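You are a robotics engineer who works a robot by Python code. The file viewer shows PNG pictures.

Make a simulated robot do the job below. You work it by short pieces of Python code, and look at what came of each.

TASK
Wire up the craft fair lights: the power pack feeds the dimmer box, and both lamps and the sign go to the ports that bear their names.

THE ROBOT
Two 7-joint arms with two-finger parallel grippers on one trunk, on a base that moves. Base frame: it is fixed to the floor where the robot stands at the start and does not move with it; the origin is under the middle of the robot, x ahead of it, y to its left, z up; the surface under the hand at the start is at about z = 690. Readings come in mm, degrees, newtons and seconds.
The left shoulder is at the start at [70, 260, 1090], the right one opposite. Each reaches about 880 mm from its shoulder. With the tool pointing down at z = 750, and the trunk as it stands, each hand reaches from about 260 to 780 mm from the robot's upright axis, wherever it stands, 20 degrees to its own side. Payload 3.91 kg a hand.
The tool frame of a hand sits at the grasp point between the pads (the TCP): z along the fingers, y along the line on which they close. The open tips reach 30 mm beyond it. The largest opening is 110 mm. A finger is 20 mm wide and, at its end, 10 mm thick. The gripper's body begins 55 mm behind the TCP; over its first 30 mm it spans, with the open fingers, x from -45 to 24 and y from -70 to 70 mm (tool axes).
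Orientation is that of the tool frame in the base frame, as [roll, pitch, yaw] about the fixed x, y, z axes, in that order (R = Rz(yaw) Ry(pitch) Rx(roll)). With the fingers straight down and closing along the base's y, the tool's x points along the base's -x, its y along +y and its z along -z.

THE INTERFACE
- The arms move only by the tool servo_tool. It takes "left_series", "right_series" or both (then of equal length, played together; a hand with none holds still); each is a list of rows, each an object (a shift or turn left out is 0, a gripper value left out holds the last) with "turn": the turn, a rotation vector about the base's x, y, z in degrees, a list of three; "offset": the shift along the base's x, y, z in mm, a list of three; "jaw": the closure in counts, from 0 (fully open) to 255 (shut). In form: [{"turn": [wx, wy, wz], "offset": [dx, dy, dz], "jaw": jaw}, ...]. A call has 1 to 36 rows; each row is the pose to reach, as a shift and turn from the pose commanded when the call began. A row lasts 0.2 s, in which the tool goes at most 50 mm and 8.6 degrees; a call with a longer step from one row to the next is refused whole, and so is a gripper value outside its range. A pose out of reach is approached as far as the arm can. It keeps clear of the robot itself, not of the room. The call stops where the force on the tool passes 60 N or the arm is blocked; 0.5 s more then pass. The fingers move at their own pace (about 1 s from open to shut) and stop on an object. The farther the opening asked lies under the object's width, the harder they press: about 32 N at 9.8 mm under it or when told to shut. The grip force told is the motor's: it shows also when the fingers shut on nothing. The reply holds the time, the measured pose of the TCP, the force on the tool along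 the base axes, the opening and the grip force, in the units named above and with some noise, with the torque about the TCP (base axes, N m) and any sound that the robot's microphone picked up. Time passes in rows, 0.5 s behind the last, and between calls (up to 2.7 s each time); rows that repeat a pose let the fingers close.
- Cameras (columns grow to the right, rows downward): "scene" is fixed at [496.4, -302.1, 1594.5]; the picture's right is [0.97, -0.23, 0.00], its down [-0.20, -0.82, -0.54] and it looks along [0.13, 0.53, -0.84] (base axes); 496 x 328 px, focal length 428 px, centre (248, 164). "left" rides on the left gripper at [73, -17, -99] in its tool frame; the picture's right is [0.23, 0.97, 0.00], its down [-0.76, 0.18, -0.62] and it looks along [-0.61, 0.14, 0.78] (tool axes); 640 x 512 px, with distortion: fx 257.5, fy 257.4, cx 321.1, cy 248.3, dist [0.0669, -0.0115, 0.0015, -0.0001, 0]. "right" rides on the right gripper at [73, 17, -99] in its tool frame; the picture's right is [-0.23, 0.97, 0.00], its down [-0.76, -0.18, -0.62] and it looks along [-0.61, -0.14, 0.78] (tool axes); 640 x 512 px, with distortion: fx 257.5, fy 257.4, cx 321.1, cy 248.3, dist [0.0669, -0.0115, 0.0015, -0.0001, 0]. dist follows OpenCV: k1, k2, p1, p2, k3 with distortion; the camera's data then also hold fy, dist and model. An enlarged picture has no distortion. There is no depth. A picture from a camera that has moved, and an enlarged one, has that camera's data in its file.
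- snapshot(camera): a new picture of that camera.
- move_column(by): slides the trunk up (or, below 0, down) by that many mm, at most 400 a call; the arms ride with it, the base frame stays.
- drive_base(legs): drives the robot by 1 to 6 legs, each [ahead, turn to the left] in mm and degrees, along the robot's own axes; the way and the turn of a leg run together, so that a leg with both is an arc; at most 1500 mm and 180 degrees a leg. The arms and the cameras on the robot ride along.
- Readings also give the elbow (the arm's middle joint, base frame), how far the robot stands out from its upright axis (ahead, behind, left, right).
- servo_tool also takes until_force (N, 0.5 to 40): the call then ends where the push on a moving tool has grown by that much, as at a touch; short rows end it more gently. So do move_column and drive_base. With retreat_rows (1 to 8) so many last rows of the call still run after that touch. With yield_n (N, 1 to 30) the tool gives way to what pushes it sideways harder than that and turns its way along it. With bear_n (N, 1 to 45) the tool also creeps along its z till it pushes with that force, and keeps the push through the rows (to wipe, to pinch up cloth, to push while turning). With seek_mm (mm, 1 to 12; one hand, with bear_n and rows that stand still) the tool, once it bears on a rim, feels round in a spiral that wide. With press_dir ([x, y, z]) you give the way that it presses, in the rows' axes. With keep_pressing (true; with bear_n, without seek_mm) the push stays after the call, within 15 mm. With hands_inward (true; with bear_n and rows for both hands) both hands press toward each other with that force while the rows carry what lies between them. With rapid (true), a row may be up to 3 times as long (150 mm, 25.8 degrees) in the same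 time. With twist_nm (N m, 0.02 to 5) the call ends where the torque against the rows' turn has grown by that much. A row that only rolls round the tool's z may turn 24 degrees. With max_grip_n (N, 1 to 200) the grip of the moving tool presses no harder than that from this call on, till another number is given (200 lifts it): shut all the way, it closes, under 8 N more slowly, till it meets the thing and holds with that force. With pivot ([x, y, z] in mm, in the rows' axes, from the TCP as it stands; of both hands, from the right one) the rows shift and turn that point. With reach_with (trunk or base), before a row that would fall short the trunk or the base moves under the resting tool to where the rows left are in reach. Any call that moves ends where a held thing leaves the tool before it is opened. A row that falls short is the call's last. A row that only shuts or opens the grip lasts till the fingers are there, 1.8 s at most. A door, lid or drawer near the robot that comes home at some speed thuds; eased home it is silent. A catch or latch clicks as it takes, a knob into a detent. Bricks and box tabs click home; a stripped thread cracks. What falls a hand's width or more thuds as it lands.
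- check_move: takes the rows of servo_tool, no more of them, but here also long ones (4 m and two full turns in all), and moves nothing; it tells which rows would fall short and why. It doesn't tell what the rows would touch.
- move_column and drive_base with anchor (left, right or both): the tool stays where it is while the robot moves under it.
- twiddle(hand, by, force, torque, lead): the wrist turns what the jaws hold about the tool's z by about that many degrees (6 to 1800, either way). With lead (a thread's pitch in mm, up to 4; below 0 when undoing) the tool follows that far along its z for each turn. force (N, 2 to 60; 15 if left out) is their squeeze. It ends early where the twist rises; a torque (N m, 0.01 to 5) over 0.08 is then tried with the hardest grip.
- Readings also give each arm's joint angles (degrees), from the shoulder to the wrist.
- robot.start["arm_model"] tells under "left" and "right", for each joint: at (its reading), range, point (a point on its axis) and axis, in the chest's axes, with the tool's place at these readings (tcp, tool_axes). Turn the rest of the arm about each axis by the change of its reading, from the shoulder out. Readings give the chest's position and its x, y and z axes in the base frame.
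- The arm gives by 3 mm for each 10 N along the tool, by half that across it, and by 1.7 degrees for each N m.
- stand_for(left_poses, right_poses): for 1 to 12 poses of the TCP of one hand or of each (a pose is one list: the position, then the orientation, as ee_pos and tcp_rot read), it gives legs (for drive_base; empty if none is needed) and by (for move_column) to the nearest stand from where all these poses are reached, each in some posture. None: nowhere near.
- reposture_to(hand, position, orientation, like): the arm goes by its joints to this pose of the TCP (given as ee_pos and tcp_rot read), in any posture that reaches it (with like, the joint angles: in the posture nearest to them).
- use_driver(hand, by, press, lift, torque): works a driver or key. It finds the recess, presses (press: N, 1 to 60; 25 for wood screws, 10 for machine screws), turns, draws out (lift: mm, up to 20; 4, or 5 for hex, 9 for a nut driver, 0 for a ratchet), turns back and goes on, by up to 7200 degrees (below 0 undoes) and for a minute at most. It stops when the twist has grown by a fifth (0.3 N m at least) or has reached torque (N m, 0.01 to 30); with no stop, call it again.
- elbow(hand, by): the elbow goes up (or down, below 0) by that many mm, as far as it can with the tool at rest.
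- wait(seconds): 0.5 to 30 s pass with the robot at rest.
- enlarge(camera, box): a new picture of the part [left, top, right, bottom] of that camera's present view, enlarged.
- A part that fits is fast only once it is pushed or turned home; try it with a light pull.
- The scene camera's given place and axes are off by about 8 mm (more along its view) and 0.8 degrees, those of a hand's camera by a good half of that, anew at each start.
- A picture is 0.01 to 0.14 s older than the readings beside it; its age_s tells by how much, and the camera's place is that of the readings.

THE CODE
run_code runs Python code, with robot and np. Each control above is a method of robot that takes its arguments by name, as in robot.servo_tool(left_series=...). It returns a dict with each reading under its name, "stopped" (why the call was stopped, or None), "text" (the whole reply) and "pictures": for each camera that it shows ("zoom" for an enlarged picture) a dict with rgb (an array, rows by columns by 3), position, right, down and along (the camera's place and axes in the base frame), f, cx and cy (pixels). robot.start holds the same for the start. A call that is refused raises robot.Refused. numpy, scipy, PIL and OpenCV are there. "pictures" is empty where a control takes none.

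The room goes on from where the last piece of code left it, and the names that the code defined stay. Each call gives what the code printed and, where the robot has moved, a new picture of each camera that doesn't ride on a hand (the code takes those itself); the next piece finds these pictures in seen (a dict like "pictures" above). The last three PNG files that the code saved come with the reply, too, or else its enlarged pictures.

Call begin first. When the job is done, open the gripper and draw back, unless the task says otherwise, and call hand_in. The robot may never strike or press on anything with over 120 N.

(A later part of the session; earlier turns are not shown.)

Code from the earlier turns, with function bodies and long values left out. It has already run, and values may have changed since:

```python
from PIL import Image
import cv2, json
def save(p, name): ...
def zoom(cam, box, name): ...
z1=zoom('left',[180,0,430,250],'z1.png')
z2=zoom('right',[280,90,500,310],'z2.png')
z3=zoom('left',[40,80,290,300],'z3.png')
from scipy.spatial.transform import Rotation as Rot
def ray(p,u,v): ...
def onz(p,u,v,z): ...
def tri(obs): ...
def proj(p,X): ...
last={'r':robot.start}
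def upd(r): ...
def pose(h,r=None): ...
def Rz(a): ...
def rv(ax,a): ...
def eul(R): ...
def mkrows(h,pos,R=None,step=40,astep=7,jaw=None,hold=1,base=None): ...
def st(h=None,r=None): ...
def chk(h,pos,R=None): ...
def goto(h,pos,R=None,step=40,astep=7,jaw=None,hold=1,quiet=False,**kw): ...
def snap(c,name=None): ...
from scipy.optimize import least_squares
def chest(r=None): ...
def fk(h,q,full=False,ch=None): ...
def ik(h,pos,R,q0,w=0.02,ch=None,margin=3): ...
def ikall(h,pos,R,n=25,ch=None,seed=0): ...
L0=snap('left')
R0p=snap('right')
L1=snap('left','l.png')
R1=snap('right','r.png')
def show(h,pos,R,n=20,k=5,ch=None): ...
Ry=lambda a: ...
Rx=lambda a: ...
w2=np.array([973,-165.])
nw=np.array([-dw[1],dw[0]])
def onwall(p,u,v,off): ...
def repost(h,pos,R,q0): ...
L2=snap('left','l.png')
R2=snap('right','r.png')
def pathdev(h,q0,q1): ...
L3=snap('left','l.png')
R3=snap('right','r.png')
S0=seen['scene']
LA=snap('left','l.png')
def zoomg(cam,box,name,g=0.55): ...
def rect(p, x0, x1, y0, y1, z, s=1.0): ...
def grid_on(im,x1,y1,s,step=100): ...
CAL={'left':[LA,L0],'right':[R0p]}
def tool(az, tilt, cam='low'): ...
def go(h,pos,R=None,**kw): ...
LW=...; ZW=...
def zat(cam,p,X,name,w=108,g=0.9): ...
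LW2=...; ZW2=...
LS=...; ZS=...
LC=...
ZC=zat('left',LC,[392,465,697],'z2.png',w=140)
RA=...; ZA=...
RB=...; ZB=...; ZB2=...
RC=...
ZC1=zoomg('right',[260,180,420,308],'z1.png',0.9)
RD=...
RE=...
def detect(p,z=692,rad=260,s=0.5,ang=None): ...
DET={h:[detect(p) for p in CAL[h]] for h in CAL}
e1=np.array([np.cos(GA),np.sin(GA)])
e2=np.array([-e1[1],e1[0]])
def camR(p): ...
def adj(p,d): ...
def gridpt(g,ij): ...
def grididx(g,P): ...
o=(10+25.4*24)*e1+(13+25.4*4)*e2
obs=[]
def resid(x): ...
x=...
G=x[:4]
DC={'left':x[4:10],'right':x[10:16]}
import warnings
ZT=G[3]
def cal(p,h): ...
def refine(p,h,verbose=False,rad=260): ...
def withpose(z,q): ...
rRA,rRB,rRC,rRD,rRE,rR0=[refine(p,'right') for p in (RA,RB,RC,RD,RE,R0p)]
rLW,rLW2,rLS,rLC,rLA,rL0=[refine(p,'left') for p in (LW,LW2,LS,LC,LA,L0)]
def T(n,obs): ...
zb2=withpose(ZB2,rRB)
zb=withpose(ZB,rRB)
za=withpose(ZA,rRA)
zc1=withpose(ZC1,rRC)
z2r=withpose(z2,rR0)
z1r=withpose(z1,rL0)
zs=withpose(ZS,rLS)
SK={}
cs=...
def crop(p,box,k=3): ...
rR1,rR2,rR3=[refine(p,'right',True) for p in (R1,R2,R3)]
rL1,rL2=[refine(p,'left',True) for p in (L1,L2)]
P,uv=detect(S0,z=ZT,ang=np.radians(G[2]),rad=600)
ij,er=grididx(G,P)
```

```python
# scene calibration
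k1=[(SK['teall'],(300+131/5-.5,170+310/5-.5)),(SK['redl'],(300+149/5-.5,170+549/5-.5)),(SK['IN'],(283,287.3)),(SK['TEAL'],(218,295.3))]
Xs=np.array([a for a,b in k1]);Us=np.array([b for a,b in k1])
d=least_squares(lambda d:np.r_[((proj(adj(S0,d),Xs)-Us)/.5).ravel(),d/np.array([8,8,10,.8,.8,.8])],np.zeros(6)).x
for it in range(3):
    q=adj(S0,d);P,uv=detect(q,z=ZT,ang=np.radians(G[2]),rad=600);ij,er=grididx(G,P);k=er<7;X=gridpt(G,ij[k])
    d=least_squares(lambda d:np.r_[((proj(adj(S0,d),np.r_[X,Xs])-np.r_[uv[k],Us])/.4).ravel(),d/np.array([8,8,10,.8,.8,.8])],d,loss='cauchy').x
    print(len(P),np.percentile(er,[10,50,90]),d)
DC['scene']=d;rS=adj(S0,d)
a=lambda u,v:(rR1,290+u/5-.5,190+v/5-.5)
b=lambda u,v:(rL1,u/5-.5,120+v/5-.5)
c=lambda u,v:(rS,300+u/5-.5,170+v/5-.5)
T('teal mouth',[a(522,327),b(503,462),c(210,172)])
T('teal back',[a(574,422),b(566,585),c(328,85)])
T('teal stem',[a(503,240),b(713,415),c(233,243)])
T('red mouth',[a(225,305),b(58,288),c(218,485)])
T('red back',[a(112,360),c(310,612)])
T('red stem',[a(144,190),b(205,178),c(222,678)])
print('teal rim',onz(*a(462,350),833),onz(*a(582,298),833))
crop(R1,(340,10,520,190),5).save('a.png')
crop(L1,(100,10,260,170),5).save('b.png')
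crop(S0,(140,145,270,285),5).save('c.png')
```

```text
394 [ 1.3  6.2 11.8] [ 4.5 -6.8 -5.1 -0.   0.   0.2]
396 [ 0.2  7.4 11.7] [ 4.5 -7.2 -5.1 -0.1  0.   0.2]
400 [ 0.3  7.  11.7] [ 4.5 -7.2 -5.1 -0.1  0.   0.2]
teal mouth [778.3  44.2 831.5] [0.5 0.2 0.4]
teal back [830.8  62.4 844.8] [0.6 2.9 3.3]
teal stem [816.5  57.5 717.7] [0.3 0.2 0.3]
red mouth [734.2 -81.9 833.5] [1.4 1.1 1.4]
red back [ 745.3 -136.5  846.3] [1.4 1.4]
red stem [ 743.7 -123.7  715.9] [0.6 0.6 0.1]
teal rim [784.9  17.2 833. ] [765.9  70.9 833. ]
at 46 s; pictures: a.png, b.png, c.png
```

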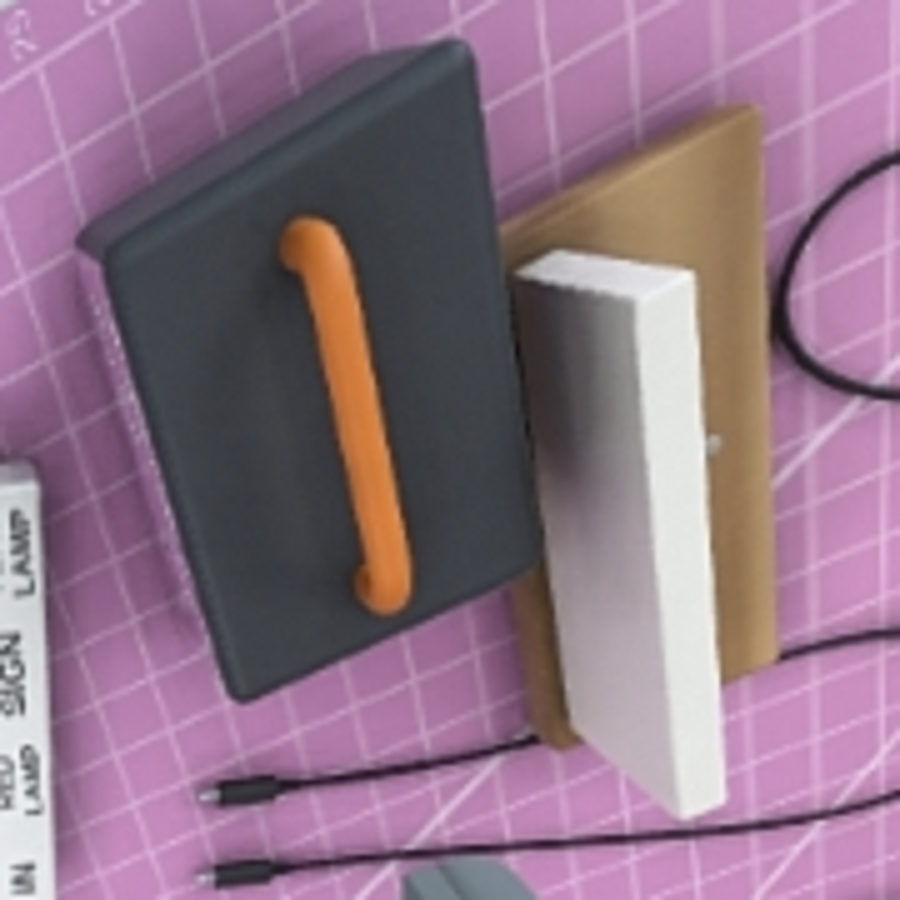

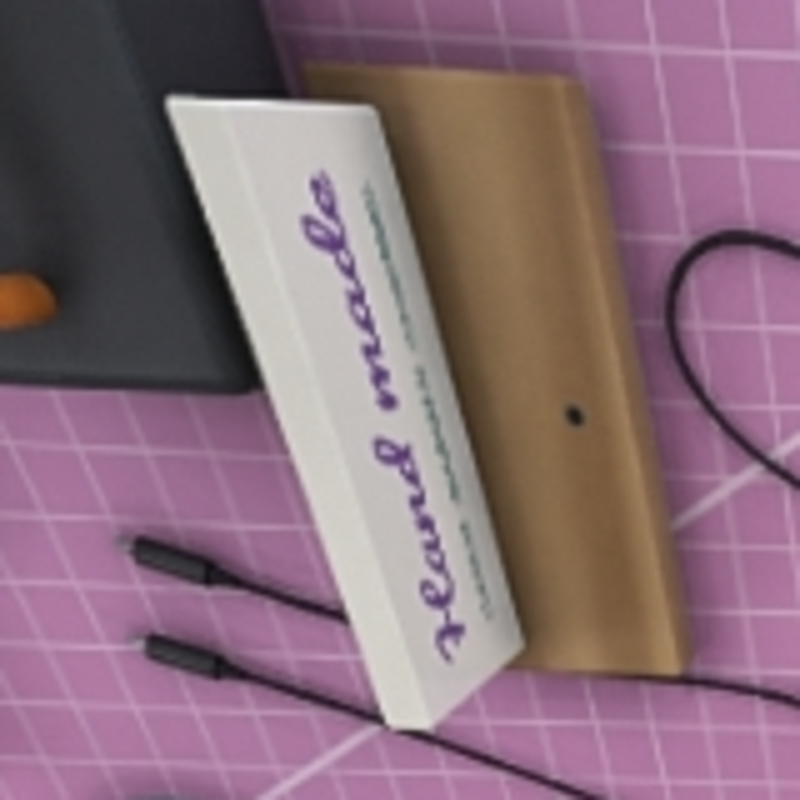

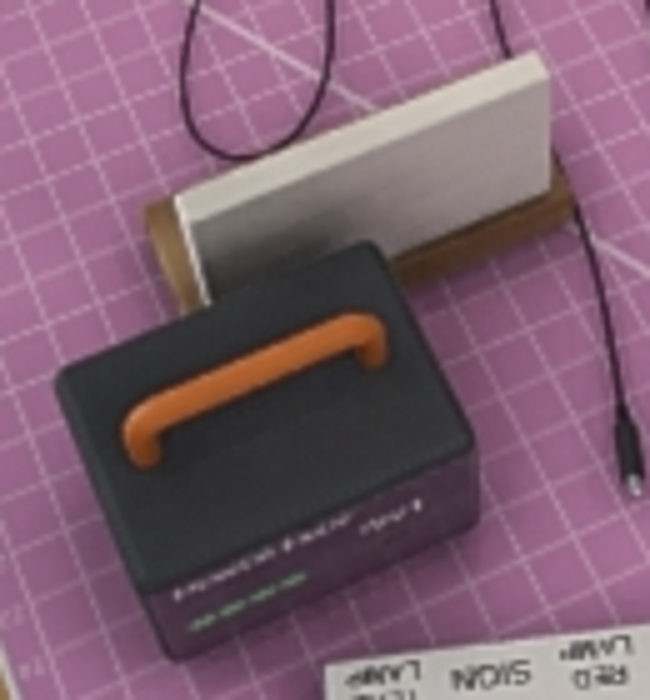

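```python
a=lambda u,v:(rR1,340+u/5-.5,10+v/5-.5)
b=lambda u,v:(rL1,100+u/5-.5,10+v/5-.5)
c=lambda u,v:(rS,140+u/5-.5,145+v/5-.5)
T('sign top 1',[a(637,300),b(166,97)]);T('sign top 2',[a(683,818),b(390,728)]);T('sign top 3',[a(724,803),b(428,730)])
T('sign base',[a(755,107),b(570,78)]);T('sign base2',[a(775,660),b(678,673)]);print(onz(*a(562,748),722))
T('pack top',[a(535,572),b(245,388)])
for uv in [(110,252),(465,40),(535,572),(238,700)]: print(onz(*a(*uv),790))
T('handle',[a(388,598),b(30,298)])
# plugs
zw=withpose(ZW,rLW);zw2=withpose(ZW2,rLW2);zc=withpose(ZC,rLC)
T('w1 blade top root',[(zw,333,232),(zw2,240,266)]);T('w1 blade top tip',[(zw,392,240),(zw2,276,250)])
T('w2 blade top root',[(zw,371,411),(zw2,407,338)]);T('w1 relief end',[(zw,112,220),(zw2,143,316)]);T('w2 relief end',[(zw,173,394),(zw2,298,374)])
for n,uv in dict(ctip=(307,9),cfront=(273,99),crear=(187,312),crel=(154,388),cl=(233,77),cr=(315,121),pl=(259,84),pr=(295,102),dtip=(579,169),dfront=(537,248),drear=(435,437)).items(): print(n,onz(zc,*uv,ZT+5))
for n,uv in dict(wl=(333,232),wb=(344,182)).items(): print(n,onz(zw,*uv,ZT+14),onz(zw,*uv,ZT+2))
```

```text
sign top 1 [459.1 163.3 820.4] [0.2 0.2]
sign top 2 [624.7 199.6 820.3] [0.3 0.3]
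sign top 3 [622.2 212.6 820.3] [0.2 0.2]
sign base [433.7 237.8 713.2] [1.1 1.1]
sign base2 [617.5 275.7 718.7] [0.1 0.1]
[632.9 195.5 722. ]
pack top [535.3 153.8 788.5] [1.3 1.3]
[414.6  22.1 790. ]
[392.5 122.4 790. ]
[536.2 153.3 790. ]
[555.2  52.2 790. ]
handle [525.5 101.8 801.2] [3.3 3.3]
w1 blade top root [763.8 365.4 708.1] [0.1 0.1]
w1 blade top tip [763.1 374.4 708.1] [0. 0.]
w2 blade top root [802.9 375.4 708.4] [0.1 0.1]
w1 relief end [774.  330.6 703.8] [0.2 0.2]
w2 relief end [812.9 340.5 703.2] [0.1 0.1]
ctip [367.8 452.8 698.7]
cfront [377.2 451.5 698.7]
crear [402.7 447.  698.7]
crel [413.2 444.9 698.7]
cl [376.2 445.9 698.7]
cr [378.1 457.4 698.7]
pl [376.1 449.3 698.7]
pr [376.8 454.3 698.7]
dtip [374.9 492.8 698.7]
dfront [384.3 491.3 698.7]
drear [409.9 487.1 698.7]
wl [764.1 365.3 707.7] [774.9 364.3 695.7]
wb [753.7 366.1 707.7] [763.8 365.1 695.7]
at 46 s; pictures: none, as the robot has not moved
```

```python
def toolcam(h,p):
    # camera model in tool frame (calibrated)
    s=-1 if h=='left' else 1
    r=robot.snapshot(camera=h);q=cal(r['pictures'][h],h)
    return r,q
r=robot.snapshot(camera='left');print(r.keys())
P0,Rr=pose('left',robot.start);p0=L0
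def intool(q,P,R):
    q=dict(q);q['position']=R.inv().apply(q['position']-P)
    for k in ['right','down','along']: q[k]=R.inv().apply(q[k])
    return q
TC={}
for h,pp in [('left',L0),('right',R0p)]:
    P0,Rr=pose(h,robot.start);q=intool(pp,P0,Rr);print(h,q['position'],np.round(q['right'],3).tolist(),np.round(q['down'],3).tolist(),np.round(q['along'],3).tolist())
    q['position']=np.array([73,-17 if h=='left' else 17,-99.]);TC[h]=cal(q,h)
def tview(h,img,y,x0=-40,x1=40,z0=-40,z1=45,s=0.1,zp=None):
    q=dict(TC[h])
    if zp is not None:
        for k in ['f','cx','cy']: q[k]=zp[k]
        q['fy']=zp.get('fy',zp['f']);q['dist']=None
    xs=np.arange(x0,x1,s);zs=np.arange(z0,z1,s);Z,X=np.meshgrid(zs,xs,indexing='ij')
    uv=proj(q,np.c_[X.ravel(),np.full(X.size,y),Z.ravel()]).astype(np.float32).reshape(len(zs),len(xs),2)
    im=cv2.remap(np.asarray(img),uv[...,0],uv[...,1],cv2.INTER_CUBIC)
    for x in range(x0,x1,10): cv2.line(im,(int((x-x0)/s),0),(int((x-x0)/s),im.shape[0]),(255,255,0),1);cv2.putText(im,str(x),(int((x-x0)/s)+2,12),0,.4,(255,0,0),1)
    for z in range(z0,z1,10): cv2.line(im,(0,int((z-z0)/s)),(im.shape[1],int((z-z0)/s)),(255,255,0),1);cv2.putText(im,str(z),(2,int((z-z0)/s)-2),0,.4,(255,0,0),1)
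    return im
Image.fromarray(np.hstack([tview('left',LC['rgb'],55,s=.15),tview('right',RA['rgb'],-55,s=.15)])).save('a.png')
zoomg('scene',[90,0,230,130],'b.png',0.6);
```

```text
dict_keys(['stopped', 'text', 'taken', 'pictures'])
left [  73.2  -15.3 -100.2] [0.229, 0.974, -0.002] [-0.761, 0.178, -0.623] [-0.607, 0.144, 0.782]
right [ 74.5  15.7 -99.4] [-0.226, 0.974, 0.002] [-0.762, -0.175, -0.624] [-0.607, -0.143, 0.782]
at 46 s; pictures: a.png, b.png
```

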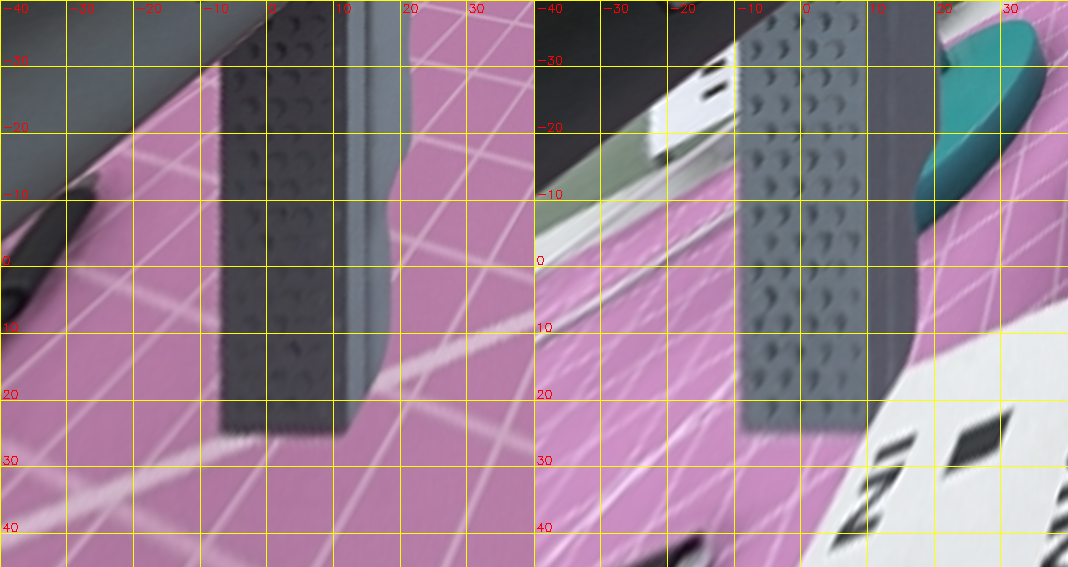

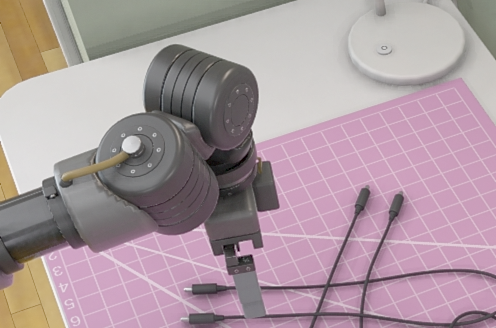

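```python
print('foot',onz(rRE,585,45,20),onz(rRE,622,5,20),'base',onz(rRE,560,22,300),onz(rRA,560,25,300),tri([(rRA,543,12),(rS,125,312)]))
def sbox(P,c,half,ang):
    d=Rz(-ang).apply(P-np.array(c,float));q=np.abs(d)-np.array(half)
    return np.linalg.norm(np.maximum(q,0),axis=1)+np.minimum(q.max(1),0)
def scap(P,a,b,r1,r2):
    a=np.array(a,float);b=np.array(b,float);L=np.linalg.norm(b-a);u=(b-a)/L;t=(P-a)@u;tc=np.clip(t,0,L)
    rad=np.linalg.norm(P-a-t[:,None]*u,axis=1)-(r1+(r2-r1)*tc/L);ax=np.maximum(-t,t-L)
    return np.hypot(np.maximum(rad,0),np.maximum(ax,0))+np.minimum(np.maximum(rad,ax),0)
OB={'table':lambda P:sbox(P,[620,300,ZT-20],[330,700,20],12.1),
 'pack':lambda P:sbox(P,[475,88,742],[76,55,49],12.5),'handle':lambda P:sbox(P,[475,88,805],[56,8,18],12.5),
 'signb':lambda P:sbox(P,[533,215,708],[95,44,15],12.3),'sign':lambda P:sbox(P,[541,188,770],[86,8,51],12.3),
 'dimmer':lambda P:sbox(P,[563,-58,714],[95,45,20.5],-6.6),
 'redb':lambda P:scap(P,[739,-96,690],[739,-96,716],52,52),'reds':lambda P:np.minimum(scap(P,[734,-82,833],[746,-140,847],31,15),scap(P,[744,-124,716],[744,-124,840],5,5)),
 'tealb':lambda P:scap(P,[790,48,690],[790,48,716],52,52),'teals':lambda P:np.minimum(scap(P,[778,44,832],[834,63,846],31,15),scap(P,[816,57,716],[816,57,840],5,5)),
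 'strip':lambda P:sbox(P,[885,185,735],[32,90,42],12.1),'pillow':lambda P:sbox(P,[720,-380,760],[260,115,85],12.1),
 'wall':lambda P:(P[:,:2]-w2)@nw,'bins':lambda P:sbox(P,[880,60,1080],[65,300,140],12.5),'desklamp':lambda P:scap(P,[700,840,690],[700,840,1400],85,85)}
def boxpts(x,y,z,s=12):
    g=[np.linspace(a,b,max(2,int((b-a)/s)+1)) for a,b in (x,y,z)];M=np.stack(np.meshgrid(*g,indexing='ij'),-1)
    k=np.ones(M.shape[:3],bool);k[1:-1,1:-1,1:-1]=False;return M[k]
def handpts(h,op):
    s=-17 if h=='left' else 17
    return {'finger':np.r_[boxpts((-10,10),(op/2,op/2+13),(-10,30),8),boxpts((-10,10),(-op/2-13,-op/2),(-10,30),8),boxpts((-14,14),(-op/2-20,op/2+20),(-55,-20))],
     'body':np.r_[boxpts((-45,24),(-70,70),(-85,-55)),boxpts((-48,48),(-55,55),(-150,-85))],'cam':boxpts((45,98),(s-26,s+26),(-130,-78))}
def clear(h,pos,R,op=30,q=None,top=4,skip=()):
    out=[]
    for n,Pt in handpts(h,op).items():
        W=R.apply(Pt)+np.array(pos)
        for o,f in OB.items():
            if (n,o) not in skip: out.append((round(float(f(W).min())),n,o))
    W=np.array([np.array(pos)+R.apply([0,0,-190])]);
    if q is not None:
        pts=fk(h,q,True)[2];W=np.array([pts[5],pts[4]]+[pts[3]+(pts[4]-pts[3])*t for t in (0,.3,.6)])
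    for o,f in OB.items(): out.append((round(float(f(W).min()-65)),'arm',o))
    out.sort();return out[:top]
# corner grip: plug axis point that sits in the pads, in tool frame
def pickpose(c,az,tilt=45,gap=1.0):
    R=tool(az,tilt,'up');corner=np.array([-10,0,30.])
    return np.array([c[0],c[1],ZT+gap])-R.apply(corner),R
def inspose(S,az,tilt=45,hgt=14):
    R=tool(az,tilt,'low');g=np.array([-10,0,30.])+5*np.array([np.sin(np.radians(tilt)),0,-np.cos(np.radians(tilt))])
    return np.array(S)+[0,0,hgt]-R.apply(g),R
CH=lambda z:(np.array([0,0,z*1.]),np.eye(3))
tests=[('left','pick f',pickpose((675,68),-97)),('left','pick e',pickpose((632,70),-105)),('right','pick e',pickpose((632,70),-105)),('left','pick a',pickpose((588,585),66)),('left','pick c',pickpose((390,449),170)),('left','pick c35',pickpose((390,449),170,35)),
 ('left','ins redl',inspose(SK['redl'],-45)),('left','ins teall',inspose(SK['teall'],0)),('right','ins teall',inspose(SK['teall'],15)),('left','ins sign',inspose(SK['sign'],-78)),('right','ins IN',inspose(SK['IN'],83.4)),('right','ins TEAL',inspose(SK['TEAL'],83.4)),('left','ins TEAL',inspose(SK['TEAL'],5))]
for h,n,(p,R) in tests:
    print(h,n,p,clear(h,p,R,skip=[('finger','table')]))
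    for cz in (1130,1280):
        o=ikall(h,p,R,n=8,ch=CH(cz))
        print('    ',cz,[(round(m),np.round(q).astype(int).tolist()) for m,q,e in o[:2]])
```

```text
foot [290.3 752.5  20. ] [202.6 730.3  20. ] base [313.5 365.5 300. ] [ 92.9 202.2 300. ] (array([273.1,  18.5, 546.7]), array([0.3, 0.3]))
left pick f [676.7  82.  722.9] [(9, 'body', 'sign'), (12, 'arm', 'sign'), (24, 'body', 'signb'), (36, 'body', 'table')]
     1130 [(20, [75, 4, -127, 26, -16, 60, -124]), (20, [75, 5, -127, 26, -15, 60, -122])]
     1280 []
left pick e [635.7  83.7 722.9] [(-7, 'arm', 'sign'), (-5, 'body', 'sign'), (13, 'body', 'signb'), (28, 'body', 'pack')]
     1130 [(28, [77, 9, -119, 37, -34, 55, -143]), (28, [76, 8, -118, 36, -36, 55, -144])]
     1280 []
right pick e [635.7  83.7 722.9] [(-7, 'arm', 'sign'), (-5, 'body', 'sign'), (13, 'body', 'signb'), (28, 'body', 'pack')]
     1130 []
     1280 []
left pick a [582.2 572.1 722.9] [(36, 'body', 'table'), (99, 'arm', 'table'), (116, 'cam', 'table'), (165, 'arm', 'signb')]
     1130 [(35, [31, 44, -28, 78, -39, -80, -62]), (34, [28, 43, -25, 79, -29, -81, -72])]
     1280 [(48, [30, 33, -43, 50, 3, -59, -86]), (47, [32, 35, -48, 49, -4, -59, -77])]
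left pick c [403.9 446.5 722.9] [(36, 'body', 'table'), (99, 'arm', 'table'), (114, 'body', 'signb'), (116, 'cam', 'table')]
     1130 [(3, [86, 28, -144, 67, -80, 38, 107])]
     1280 [(3, [37, 13, -25, 21, 63, -112, -77]), (3, [37, 13, -25, 21, 63, -112, -77])]
left pick c35 [398.9 447.4 725. ] [(51, 'body', 'table'), (121, 'cam', 'table'), (122, 'arm', 'table'), (122, 'body', 'signb')]
     1130 [(3, [94, -1, 141, 89, 33, 39, 169]), (3, [94, -1, 141, 89, 33, 39, 169])]
     1280 []
left ins redl [717.5 -49.8 743.1] [(-1, 'finger', 'redb'), (18, 'cam', 'dimmer'), (21, 'cam', 'pack'), (21, 'finger', 'dimmer')]
     1130 [(25, [71, 2, -95, 50, -27, -9, 84]), (24, [61, 1, -68, 47, -35, -20, 60])]
     1280 []
left ins teall [739.1  38.7 744.3] [(0, 'finger', 'tealb'), (14, 'cam', 'dimmer'), (17, 'cam', 'pack'), (34, 'arm', 'pack')]
     1130 [(27, [64, 4, -79, 55, -31, -51, 103]), (14, [41, -9, -34, 57, 19, -58, 17])]
     1280 []
right ins teall [739.9  32.7 744.3] [(0, 'finger', 'tealb'), (9, 'cam', 'dimmer'), (22, 'cam', 'pack'), (36, 'body', 'dimmer')]
     1130 [(20, [66, -3, -83, 47, -29, -37, 95]), (13, [46, -10, -39, 50, -4, -51, 32])]
     1280 []
left ins sign [525.  260.8 751. ] [(0, 'finger', 'signb'), (38, 'finger', 'sign'), (43, 'cam', 'table'), (73, 'body', 'sign')]
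     1130 [(43, [74, 55, -104, 95, -29, 17, 52]), (13, [39, 46, -38, 89, -71, 3, 34])]
     1280 [(33, [61, 42, -114, 71, -11, 25, 48]), (22, [66, 40, -125, 71, -1, 26, 55])]
right ins IN [626.6 -86.5 762.5] [(0, 'finger', 'dimmer'), (14, 'body', 'reds'), (18, 'arm', 'pillow'), (36, 'cam', 'pillow')]
     1130 [(40, [79, 25, -107, 71, -28, 23, 61]), (19, [60, 21, -59, 62, -65, 4, 33])]
     1280 [(29, [59, 10, -91, 31, -40, 31, 29]), (28, [65, 12, -119, 42, -11, 35, 59])]
right ins TEAL [495.2 -71.4 762.5] [(0, 'finger', 'dimmer'), (53, 'arm', 'pillow'), (55, 'cam', 'table'), (59, 'body', 'dimmer')]
     1130 [(41, [70, 36, -97, 103, -33, -2, 63]), (24, [49, 32, -59, 100, -60, -9, 53])]
     1280 [(42, [58, 28, -105, 81, -19, 6, 50]), (25, [31, 22, -46, 74, -59, -12, 20])]
left ins TEAL [474.7 -50.3 762.5] [(0, 'finger', 'dimmer'), (3, 'body', 'pack'), (39, 'finger', 'pack'), (53, 'body', 'handle')]
     1130 [(11, [43, 2, -82, 103, -8, -104, 93]), (11, [39, 1, -73, 102, -27, -104, 103])]
     1280 [(23, [45, 0, -102, 80, -8, -83, 113]), (22, [39, -1, -103, 77, 34, -82, 73])]
at 46 s; pictures: none, as the robot has not moved
```

```python
dirv=lambda az:np.array([np.cos(np.radians(az)),np.sin(np.radians(az)),0])
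w1root=np.array([766,365.7,702]);w1az=102.8
for roll in (8,14,20):
    R=rv(dirv(w1az),-roll)*tool(w1az,0)
    tip=w1root+11.5*dirv(w1az);tip[2]=699
    p=tip-R.apply([0,0,30])
    print(roll,R.apply([0,0,1]).round(2).tolist(),p,clear('left',p,R,20,skip=[('finger','table')]))
    for cz in (1000,1060,1120):
        q,e=ik('left',p,R,[60,10,0,30,0,-70,90],ch=CH(cz));print('   ',cz,q,round(e,1),fk('left',q,True,CH(cz))[2][3])
st()
```

```text
8 [0.14, 0.03, -0.99] [759.4 376.  728.7] [(-22, 'arm', 'bins'), (27, 'body', 'wall'), (47, 'cam', 'strip'), (50, 'arm', 'wall')]
    1000 [ 68.    8.7   2.8  32.5   2.  -92.8  91.7] 0.0 [428.1 318.6 889.1]
    1060 [ 68.4   8.7   3.1  20.8   1.3 -81.4  92.3] 0.0 [428.7 318.7 951.1]
    1120 [ 68.    8.8   3.   10.4  -0.  -68.7  93.6] 8.6 [ 427.9  319.4 1008.7]
14 [0.24, 0.05, -0.97] [756.4 375.3 728.1] [(-10, 'arm', 'bins'), (37, 'body', 'wall'), (53, 'body', 'bins'), (54, 'cam', 'strip')]
    1000 [ 60.9   8.3   3.3  47.    2.5 -94.2  91.7] 0.0 [411.8 316.4 845.2]
    1060 [ 58.5   8.    3.9  40.8   2.1 -85.7  91.9] 0.0 [405.4 314.7 891.2]
    1120 [ 59.3   8.    4.1  28.    1.4 -73.7  92.6] 0.0 [407.6 314.9 955.8]
20 [0.33, 0.08, -0.94] [753.4 374.6 727.2] [(9, 'arm', 'bins'), (48, 'body', 'wall'), (53, 'body', 'bins'), (61, 'body', 'table')]
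    1000 [ 55.6   8.    3.4  56.8   2.7 -92.9  91.8] 0.0 [396.3 314.8 814.3]
    1060 [ 52.7   7.6   4.1  51.6   2.4 -84.7  92. ] 0.0 [386.6 312.3 857.5]
    1120 [ 51.6   7.4   4.5  42.6   1.8 -74.7  92.5] 0.0 [383.  311.1 911.7]
left pos [448.8 450.8 789.2] rot [-179.9    0.1  180. ] F [-0.1  0.3  0.4] T [0.01, 0.0, 0.02] open 109.8 ff 0.0 J [  11   14    7   91   42 -109  -51] elb [172 358 927] stopped None
right pos [ 450.6 -131.2  851. ] rot [-179.6   20.  -139.9] F [-0.3  0.5  0.4] T [0.01, -0.02, -0.02] open 110.0 ff 0.0 J [  70   30 -101  114  -59  -37  123] elb [ 388 -422 1158] stopped None
at 46 s; pictures: none, as the robot has not moved
```

```python
cL3=cal(L3,'left');cR3=cal(R3,'right')
crop(L3,(140,110,350,260),4).save('a.png')
crop(L2,(170,235,280,300),7).save('b.png')
crop(S0,(310,0,460,180),5).save('c.png')
```

```text
at 46 s; pictures: a.png, b.png, c.png
```

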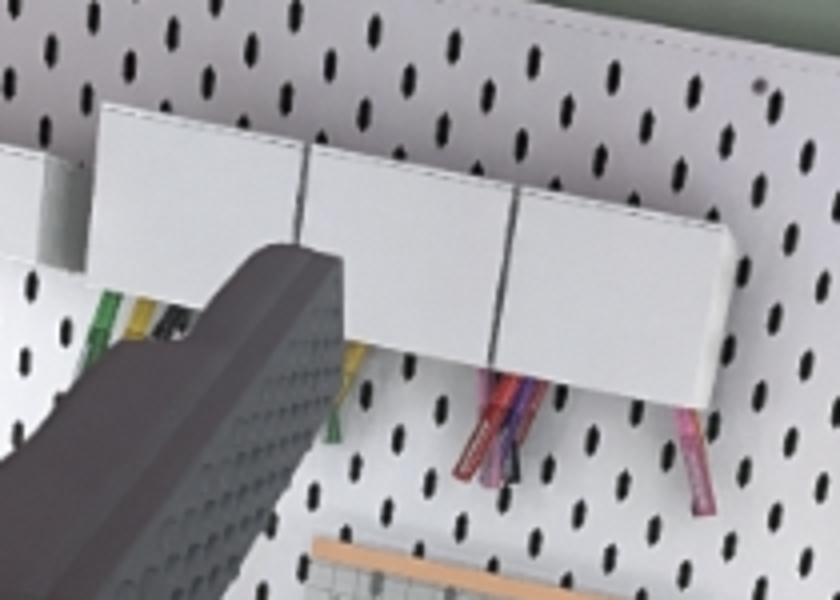

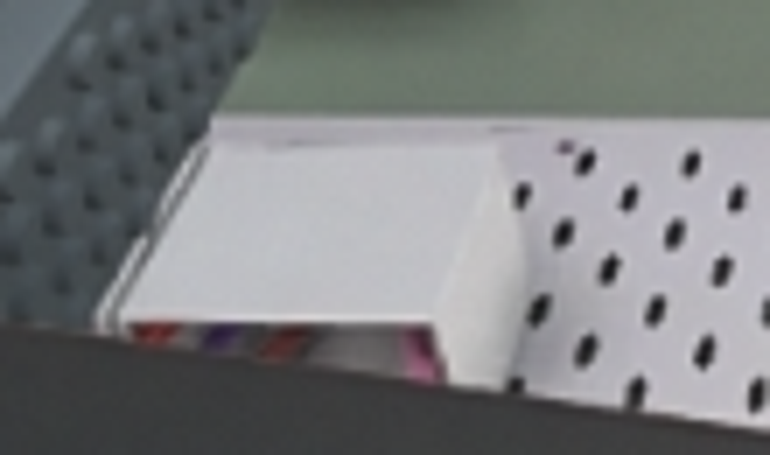

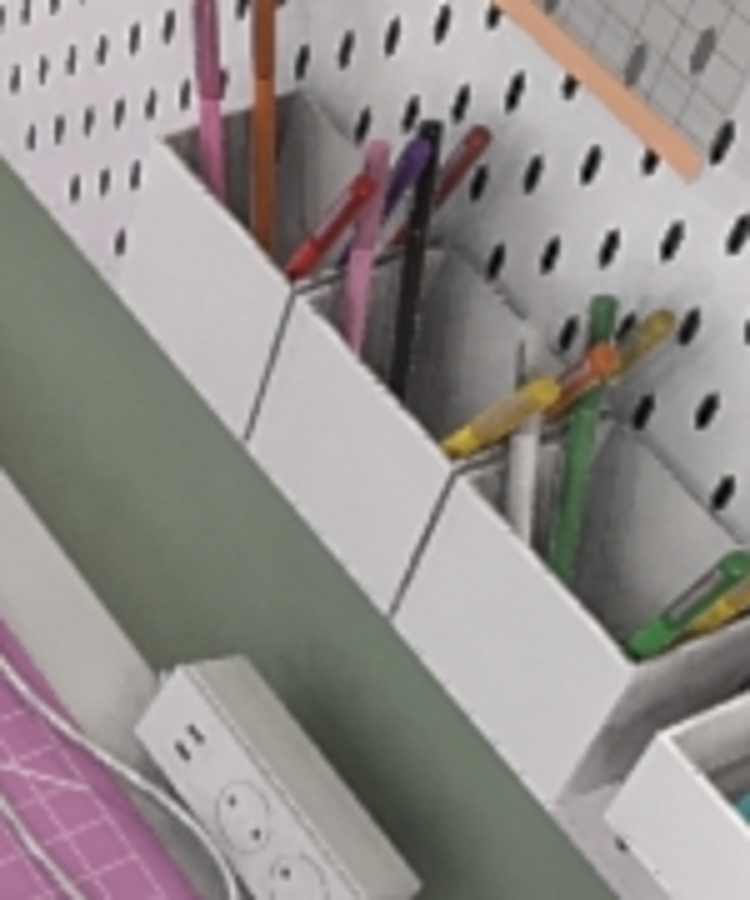

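```python
a=lambda u,v:(cL3,140+u/4-.5,110+v/4-.5)
b=lambda u,v:(rL2,170+u/7-.5,235+v/7-.5)
c=lambda u,v:(rS,310+u/5-.5,v/5-.5)
T('top +y',[a(692,405),b(432,320),c(160,140)]);T('bot +y',[a(724,226),b(497,146),c(122,280)])
T('top -y',[a(87,274),c(632,665)]);T('bot -y',[a(104,104),c(555,805)])
T('screw',[a(760,86),b(567,147)])
```

```text
top +y [ 840.1  319.5 1039.6] [1.1 0.5 0.8]
bot +y [837.8 320.4 961. ] [1.7 1.8 3.3]
top -y [ 899.6   36.9 1038.4] [2.1 2.1]
bot -y [900.6  35.4 960.2] [0. 0.]
screw [904.9 330.1 879.7] [0.5 0.5]
at 46 s; pictures: none, as the robot has not moved
```

```python
OB['wall']=lambda P:(P[:,:2]-np.array([905,330.]))@nw
OB['bins']=lambda P:sbox(P,[935,40,1050],[36,295,92],12.1)
def pathclear(h,pos,R=None,op=None,n=10,skip=()):
    p0,r0=pose(h);R=R if R is not None else r0;op=op if op is not None else last['r'][h+'_opening'];w=(R*r0.inv()).as_rotvec();best={}
    for s in np.linspace(0,1,n+1)[1:]:
        for d,a,b in clear(h,p0+(np.array(pos)-p0)*s,Rot.from_rotvec(w*s)*r0,op,top=5,skip=skip):
            if d<best.get((a,b),(999,))[0]: best[(a,b)]=(d,round(s,1))
    return sorted([(v[0],k[0],k[1],float(v[1])) for k,v in best.items()])[:4]
def go(h,pos,R=None,minc=8,skip=(),force=False,**kw):
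    t=chk(h,pos,R)
    if 'every row is in reach' not in t and not force:
        print('NOT MOVED',t);return None
    c=pathclear(h,pos,R,skip=skip)
    if c[0][0]<minc:
        print('NOT MOVED, clearance',c);return None
    return goto(h,pos,R,**kw)
go('right',[430,-230,930],tool(30,60))
Rw=rv(dirv(w1az),-14)*tool(w1az,0)
go('left',[600,400,830],rv(dirv(w1az),-30)*tool(w1az,0))
r=upd(robot.move_column(by=-190,anchor='both'));st();print(r['chest position'])
```

```text
right pos [ 429.3 -231.6  929. ] rot [ 179.6   59.9 -150.3] F [-0.3 -0.2 -0.5] T [-0.01, 0.01, -0.01] open 110.0 ff 0.1 J [ 34  64 -89 133  25 -39  48] elb [ 182 -582 1118] stopped None
NOT MOVED left hand would fall short: row 1, 2, 3, 4, 5, 6, 7, 8, 9, 10, 11, 12, 13, 14, 15, 16 (row 1: the arm would meet the robot's body; short by 8.0 mm and 5.0 degrees; another posture of the arm reaches the last pose; with reach_with the robot looks for a place from which the rows are in reach)
left pos [448.7 450.4 789.5] rot [-179.9    0.1  180. ] F [0.2 0.  0. ] T [0.02, 0.0, 0.0] open 109.8 ff 0.1 J [  11   14    7   91   42 -109  -51] elb [171 358 925] stopped None
right pos [ 429.1 -231.6  929. ] rot [ 179.6   60.1 -150.3] F [0.1 0.2 0.3] T [-0.01, -0.01, -0.02] open 110.0 ff 0.1 J [ 34  64 -89 133  25 -39  48] elb [ 182 -583 1116] stopped None
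[-0.1, -0.4, 1279.1]
at 48 s; pictures: scene
```

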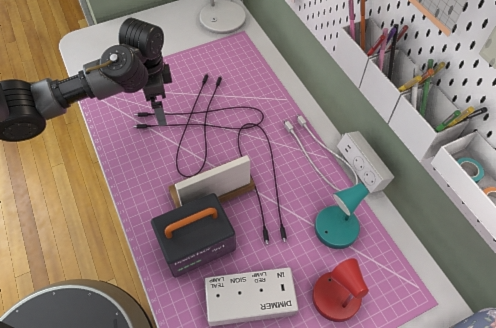

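```python
class Stop(Exception): pass
_go=go
def go(*a,**k):
    r=_go(*a,**k)
    if r is None: raise Stop()
    return r
print(r['text'][:300])
go('left',[560,420,830],tool(0,35))
go('left',[620,400,830],rv(dirv(w1az),-35)*tool(w1az,0))
r=upd(robot.move_column(by=-190,anchor='both'));st();print(r['chest position'],r['text'][:200])
```

```text
time: 48.1
left_ee_pos: [448.7, 450.4, 789.5]
left_tcp_rot: [-179.9, 0.1, 180.0]
left_force: [0.2, 0.0, 0.0]
left_ft_torque: [0.02, 0.0, 0.0]
left_opening: 109.8
left_finger_force: 0.1
left_joint angles: [11.4, 14.4, 7.4, 91.1, 42.0, -109.1, -50.7]
left_elbow: [171.1, 358.5, 925.2]
left hand out of 
NOT MOVED left hand would fall short: row 5 (row 5: the arm would meet the robot's body; short by 10.0 mm and 3.0 degrees; another posture of the arm reaches the last pose; with reach_with the robot looks for a place from which the rows are in reach)
Traceback (most recent call last):
  File "code39", line 9, in <module>
    go('left',[560,420,830],tool(0,35))
    ~~^^^^^^^^^^^^^^^^^^^^^^^^^^^^^^^^^
  File "code39", line 6, in go
    if r is None: raise Stop()
                  ^^^^^^^^^^^^
Stop
at 48 s; pictures: scene
```

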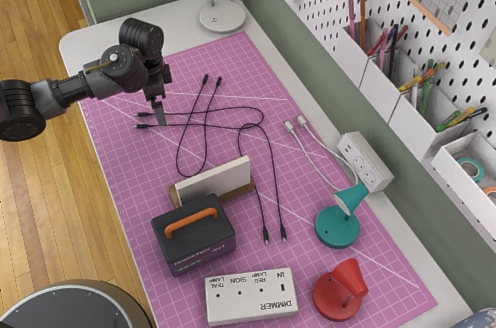

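```python
for p,R in [([545,480,815],tool(20,30)),([545,450,815],tool(0,30)),([600,480,800],tool(10,30)),([520,450,800],tool(0,15)),([560,500,830],tool(0,35))]:
    print(p,chk('left',p,R))
```

```text
[545, 480, 815] every row is in reach
[545, 450, 815] every row is in reach
[600, 480, 800] every row is in reach
[520, 450, 800] every row is in reach
[560, 500, 830] every row is in reach
at 48 s; pictures: scene
```

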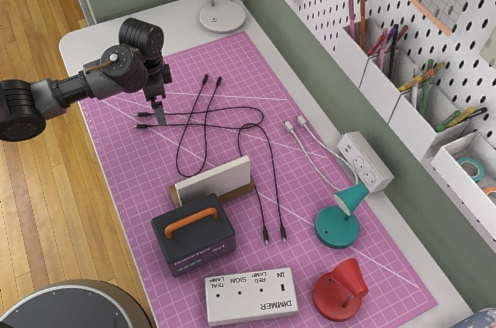

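```python
go('left',[600,480,810],tool(10,35))
go('left',[630,420,820],rv(dirv(w1az),-35)*tool(w1az,0))
r=upd(robot.move_column(by=-190,anchor='both'));st();print(r['chest position'],[l for l in r['text'].split('\n') if ':' not in l[:28]])
```

```text
left pos [598.4 479.6 811.1] rot [ 179.9   34.9 -170. ] F [-0.8  0.9 -0.9] T [0.01, -0.01, 0.0] open 109.8 ff 0.0 J [ 34  -9  53  81  24 -67 -68] elb [299 223 979] stopped None
left pos [633.  422.2 818.2] rot [-144.9   -0.1  -77.1] F [-0.1 -0.1  0. ] T [0.02, 0.03, 0.02] open 109.8 ff 0.1 J [ 58 -20  83  78  39 -46 -16] elb [ 382  163 1085] stopped None
left pos [632.7 422.3 818.7] rot [-144.9    0.   -77.3] F [-0.1 -0.4  0.7] T [-0.02, 0.03, 0.01] open 109.8 ff 0.1 J [ 62 -21  76  86  57 -49 -28] elb [ 397  153 1042] stopped None
right pos [ 430.8 -231.3  929.5] rot [ 179.6   60.1 -150.4] F [1.2 0.7 0.4] T [-0.01, -0.01, -0.02] open 110.0 ff 0.2 J [ 46  69 -89 143  12 -48  61] elb [ 194 -600 1090] stopped None
[0.3, 0.2, 1203.2] ['right hand out of reach, approached as far as the arm can: row 1', 'trunk travel left (down, up): [-713.0, 227.0]']
at 55 s; pictures: scene
```

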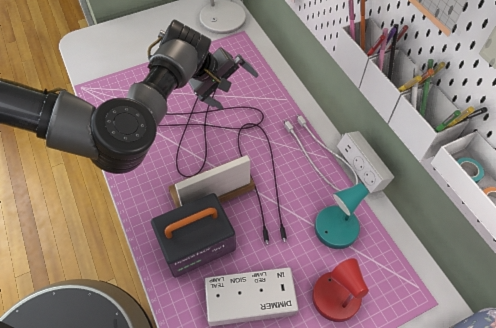

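```python
go('right',[540,-230,1020],tool(20,60))
repost('left',[660,400,830],rv(dirv(w1az),-35)*tool(w1az,0),[50,25,-30,80,-20,-70,100])
r=upd(robot.move_column(by=-110,anchor='both'));st();print(r['chest position'],[l for l in r['text'].split('\n') if ':' not in l[:28]])
```

```text
right pos [ 540.8 -231.5 1021.5] rot [-179.7   59.9 -159.5] F [ 0.4 -0.3  0.2] T [0.01, 0.0, 0.01] open 110.0 ff 0.1 J [ 86  58 -94 135 -37 -50 120] elb [ 293 -565 1185] stopped None
left pos [659.6 400.3 829.1] rot [-145.1    0.   -77.3] F [-0.2 -0.3  0.7] T [-0.01, 0.02, 0.0] open 109.8 ff 0.0 J [ 27   8  13  87 -15 -80 104] elb [267 324 884] stopped None
left pos [660.5 399.6 831. ] rot [-145.     0.1  -77.1] F [0.7 0.5 0. ] T [0.01, 0.01, -0.03] open 109.8 ff 0.1 J [ 36   5  18  96 -20 -97 102] elb [314 305 807] stopped None
right pos [ 540.6 -231.9 1021.7] rot [-179.7   59.9 -159.5] F [ 0.1  0.  -0.2] T [0.02, -0.03, 0.0] open 110.0 ff 0.0 J [110  55 -95 137 -59 -36 146] elb [ 302 -550 1174] stopped None
[1.8, -0.1, 1094.1] ['trunk travel left (down, up): [-603.0, 337.0]']
at 62 s; pictures: scene
```

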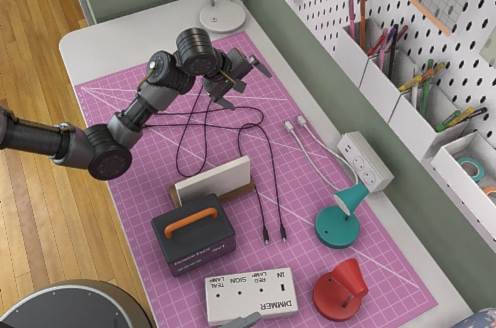

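```python
J=lambda mm:int(round(255*(1-mm/110.)))
Rw=rv(dirv(w1az),-14)*tool(w1az,0)
tipw=w1root+11.5*dirv(w1az);tipw[2]=699
pw=tipw-Rw.apply([0,0,30])
go('left',pw-Rw.apply([0,0,30]),Rw,jaw=J(24),hold=3)
p=snap('left','l.png');q=refine(p,'left',True)
zp=withpose(zat('left',q,w1root,'z1.png',w=140),q)
print(proj(zp,[w1root+[0,0,6],w1root+[0,0,6]+9.5*dirv(w1az)]))
```

```text
left pos [748.1 373.9 755.7] rot [-166.    -0.3  -77. ] F [ 0.2  0.1 -0.8] T [0.01, -0.03, 0.01] open 24.4 ff 0.1 J [ 56   9   5  44 -13 -87 106] elb [398 326 912] stopped None
refine 29 [-0.02, 1.2, 0.72, -0.05, -0.05, -0.0]
[[309.8 267.6]
 [293.  332.2]]
at 64 s; pictures: scene, l.png, z1.png
```

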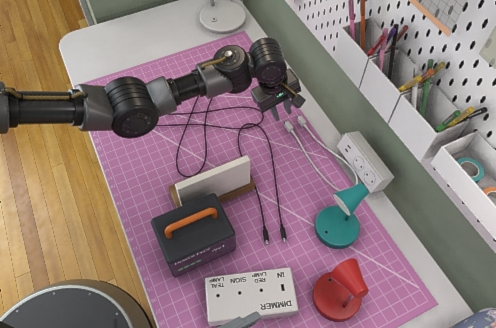

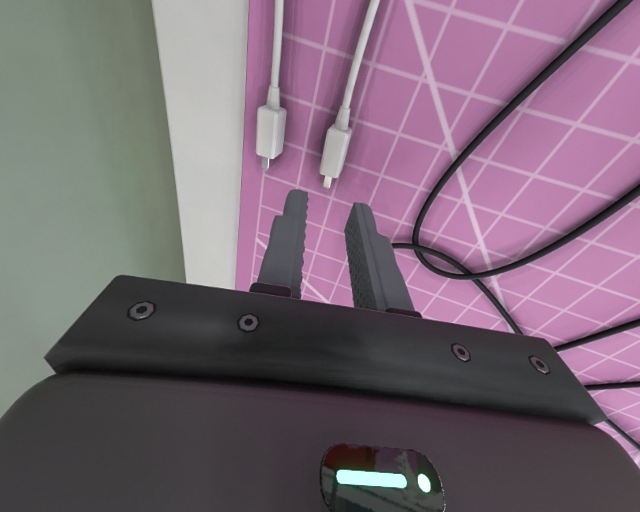

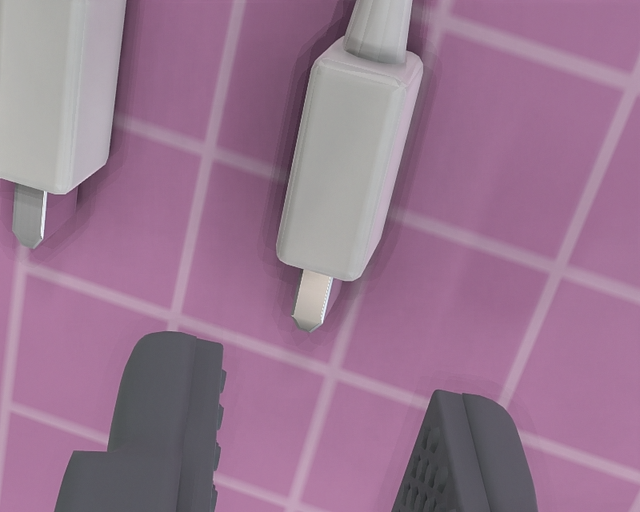

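```python
def tcz(h,zp=None,shift=0):
    q=dict(TC[h])
    if zp is not None:
        for k in ['f','cx','cy']: q[k]=zp[k]
        q['fy']=zp.get('fy',zp['f']);q['dist']=None
    q['position']=q['position']+np.array([0,-shift,0]);return q
print(tri([(tcz('left',ZS,-54.9),245,111),(tcz('left',zp,-12.2),223,343)]),tri([(tcz('left',None,54.9),426.5,217.5),(tcz('left',zp,12.2),437,390)]))
print(tri([(tcz('left',ZS,-54.9),245,111),(tcz('left',None,54.9),426.5,217.5)]),tri([(tcz('left',ZS,-54.9),245,300),(tcz('left',None,54.9),411.5,243)]))
print(onz(zp,318,272,708),onz(zp,308,330,708),onz(zp,382,0,706))
```

```text
(array([10.1,  0.4, 28.3]), array([0.1, 0.1])) (array([10.8,  2. , 26.3]), array([0.2, 0.2]))
(array([11.4,  1.2, 25.1]), array([0.1, 0.1])) (array([-7.3,  1.3, 25.3]), array([0.1, 0.1]))
[764.8 365.7 708. ] [762.2 373.6 708. ] [773.2 333.7 706. ]
at 64 s; pictures: none, as the robot has not moved
```

```python
FT={'left':np.array([1,1,27.5]),'right':np.array([0,0,27.5])}
w1az=105;w1root=np.array([764.8,365.7,702])
Rw=rv(dirv(w1az),-13)*tool(w1az,0)
tipw=w1root+11.5*dirv(w1az);tipw[2]=699.5
pw=tipw-Rw.apply(FT['left'])
goto('left',pw-Rw.apply([0,0,15]),Rw,step=8,until_force=5)
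goto('left',pw,Rw,step=4,until_force=4,hold=2)
p=snap('left');zp=zoomg('left',[260,130,400,242],'z1.png',0.9)
print(pw)
```

```text
left pos [755.1 374.6 739.8] rot [-167.2    0.3  -75.5] F [ 0.   0.7 -0.6] T [0.0, 0.03, 0.01] open 24.4 ff 0.0 J [ 59  10   3  36 -11 -83 106] elb [407 327 928] stopped None
left pos [755.7 376.7 728.8] rot [-166.6    0.   -74.8] F [-0.8 -0.2  0.1] T [0.0, -0.02, 0.01] open 24.4 ff 0.0 J [ 59  10   2  33 -10 -80 106] elb [406 326 929] stopped None
[756.5 376.4 726.5]
at 67 s; pictures: scene, z1.png
```

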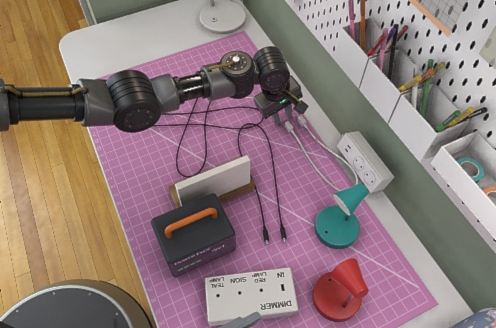

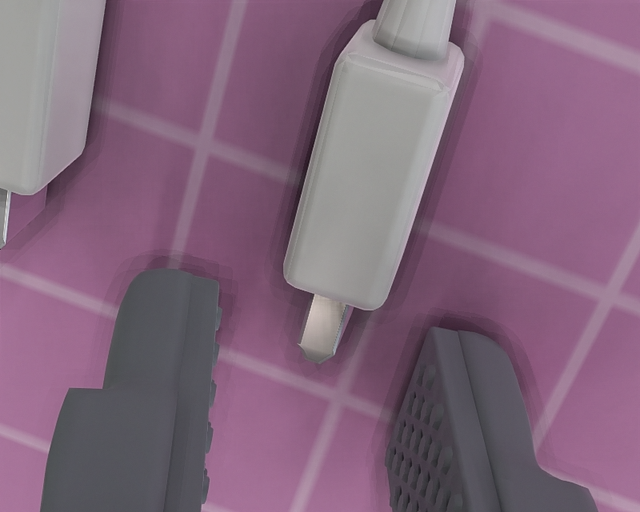

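```python
q=refine(p,'left',True);zq=withpose(zp,q)
Xr=onz(zq,331,299,708);Xt=onz(zq,319,362,708)
tq=tcz('left',zp)
def cam2tool(h,q,X):
    M=camR(q);Mt=camR(TC[h]);return TC[h]['position']+Mt@(M.T@(np.array(X)-q['position']))
print(Xr,Xt,cam2tool('left',q,Xr),cam2tool('left',q,Xt),cam2tool('left',q,[Xr[0],Xr[1],ZT]))
```

```text
refine 17 [-1.66, -0.12, 0.89, -0.03, -0.06, 0.03]
[764.8 366.1 708. ] [762.  373.7 708. ] [14.6  0.4 20.7] [ 6.5  1.1 20.6] [14.6  3.8 34.7]
at 67 s; pictures: none, as the robot has not moved
```

```python
def rel(h,d,w=(0,0,0),jaw=None,step=20,astep=6,hold=1,quiet=False,**kw):
    d=np.array(d,float);w=np.array(w,float)
    n=int(max(1,np.ceil(np.linalg.norm(d)/step),np.ceil(np.linalg.norm(w)/astep)))
    rows=[dict(offset=(d*i/n).tolist(),turn=(w*i/n).tolist(),**({'jaw':jaw} if jaw is not None else {})) for i in list(range(1,n+1))+[n]*hold]
    r=upd(robot.servo_tool(**{h+'_series':rows},**kw))
    if not quiet or r['stopped']: st(h)
    extra(r);return r
KEYS=set(robot.start.keys())
def extra(r):
    for l in r['text'].split('\n'):
        if l.split(':')[0] not in KEYS and l.strip(): print('  >>',l)
rel('left',Rw.apply([2.0,0,0]),jaw=J(14),hold=2)
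rel('left',Rw.apply([0,0,1.5]),until_force=3)
rel('left',[0,0,0],jaw=255,hold=3)
zp=zoomg('left',[260,130,400,242],'z1.png',0.9)
rel('left',[-15,0,40],step=10)
zp=zoomg('left',[260,130,400,242],'z2.png',0.9);p=snap('left','l.png')
```

```text
left pos [755.7 375.4 727.7] rot [-166.6    0.   -74.8] F [-0.8 -0.1 -0.6] T [-0.01, -0.04, -0.02] open 13.8 ff 0.1 J [ 60  10   2  33 -10 -79 106] elb [405 325 932] stopped None
  >> left_mean force: [-0.32, -0.28, -0.38]
  >> right_mean force: [0.05, 0.2, 0.06]
  >> left joints allow a turn about the tool's z of: [300.0, -110.0]
left pos [757.8 375.9 726.3] rot [-166.6    0.   -74.9] F [ 0.4 -0.4 -0.6] T [0.01, 0.02, 0.03] open 13.8 ff 0.1 J [ 60  10   2  32  -9 -79 105] elb [405 325 932] stopped None
  >> left joints allow a turn about the tool's z of: [300.0, -110.0]
left pos [758.  375.8 726.1] rot [-166.6    0.   -74.9] F [ 0.  -0.4  0.3] T [-0.02, 0.0, 0.01] open 3.3 ff 31.8 J [ 60  10   2  32  -9 -79 105] elb [406 326 932] stopped None
  >> left_mean force: [-0.06, 0.16, 0.17]
  >> right_mean force: [0.07, 0.28, 0.1]
  >> left joints allow a turn about the tool's z of: [300.0, -110.0]
left pos [739.7 375.1 767.2] rot [-166.6    0.   -74.8] F [ 0.6  0.3 -0.2] T [0.0, 0.02, -0.03] open 3.3 ff 32.2 J [ 55   9   5  49 -11 -91 106] elb [393 322 907] stopped None
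  >> left joints allow a turn about the tool's z of: [330.0, -140.0]
at 71 s; pictures: scene, z1.png, z2.png, l.png
```

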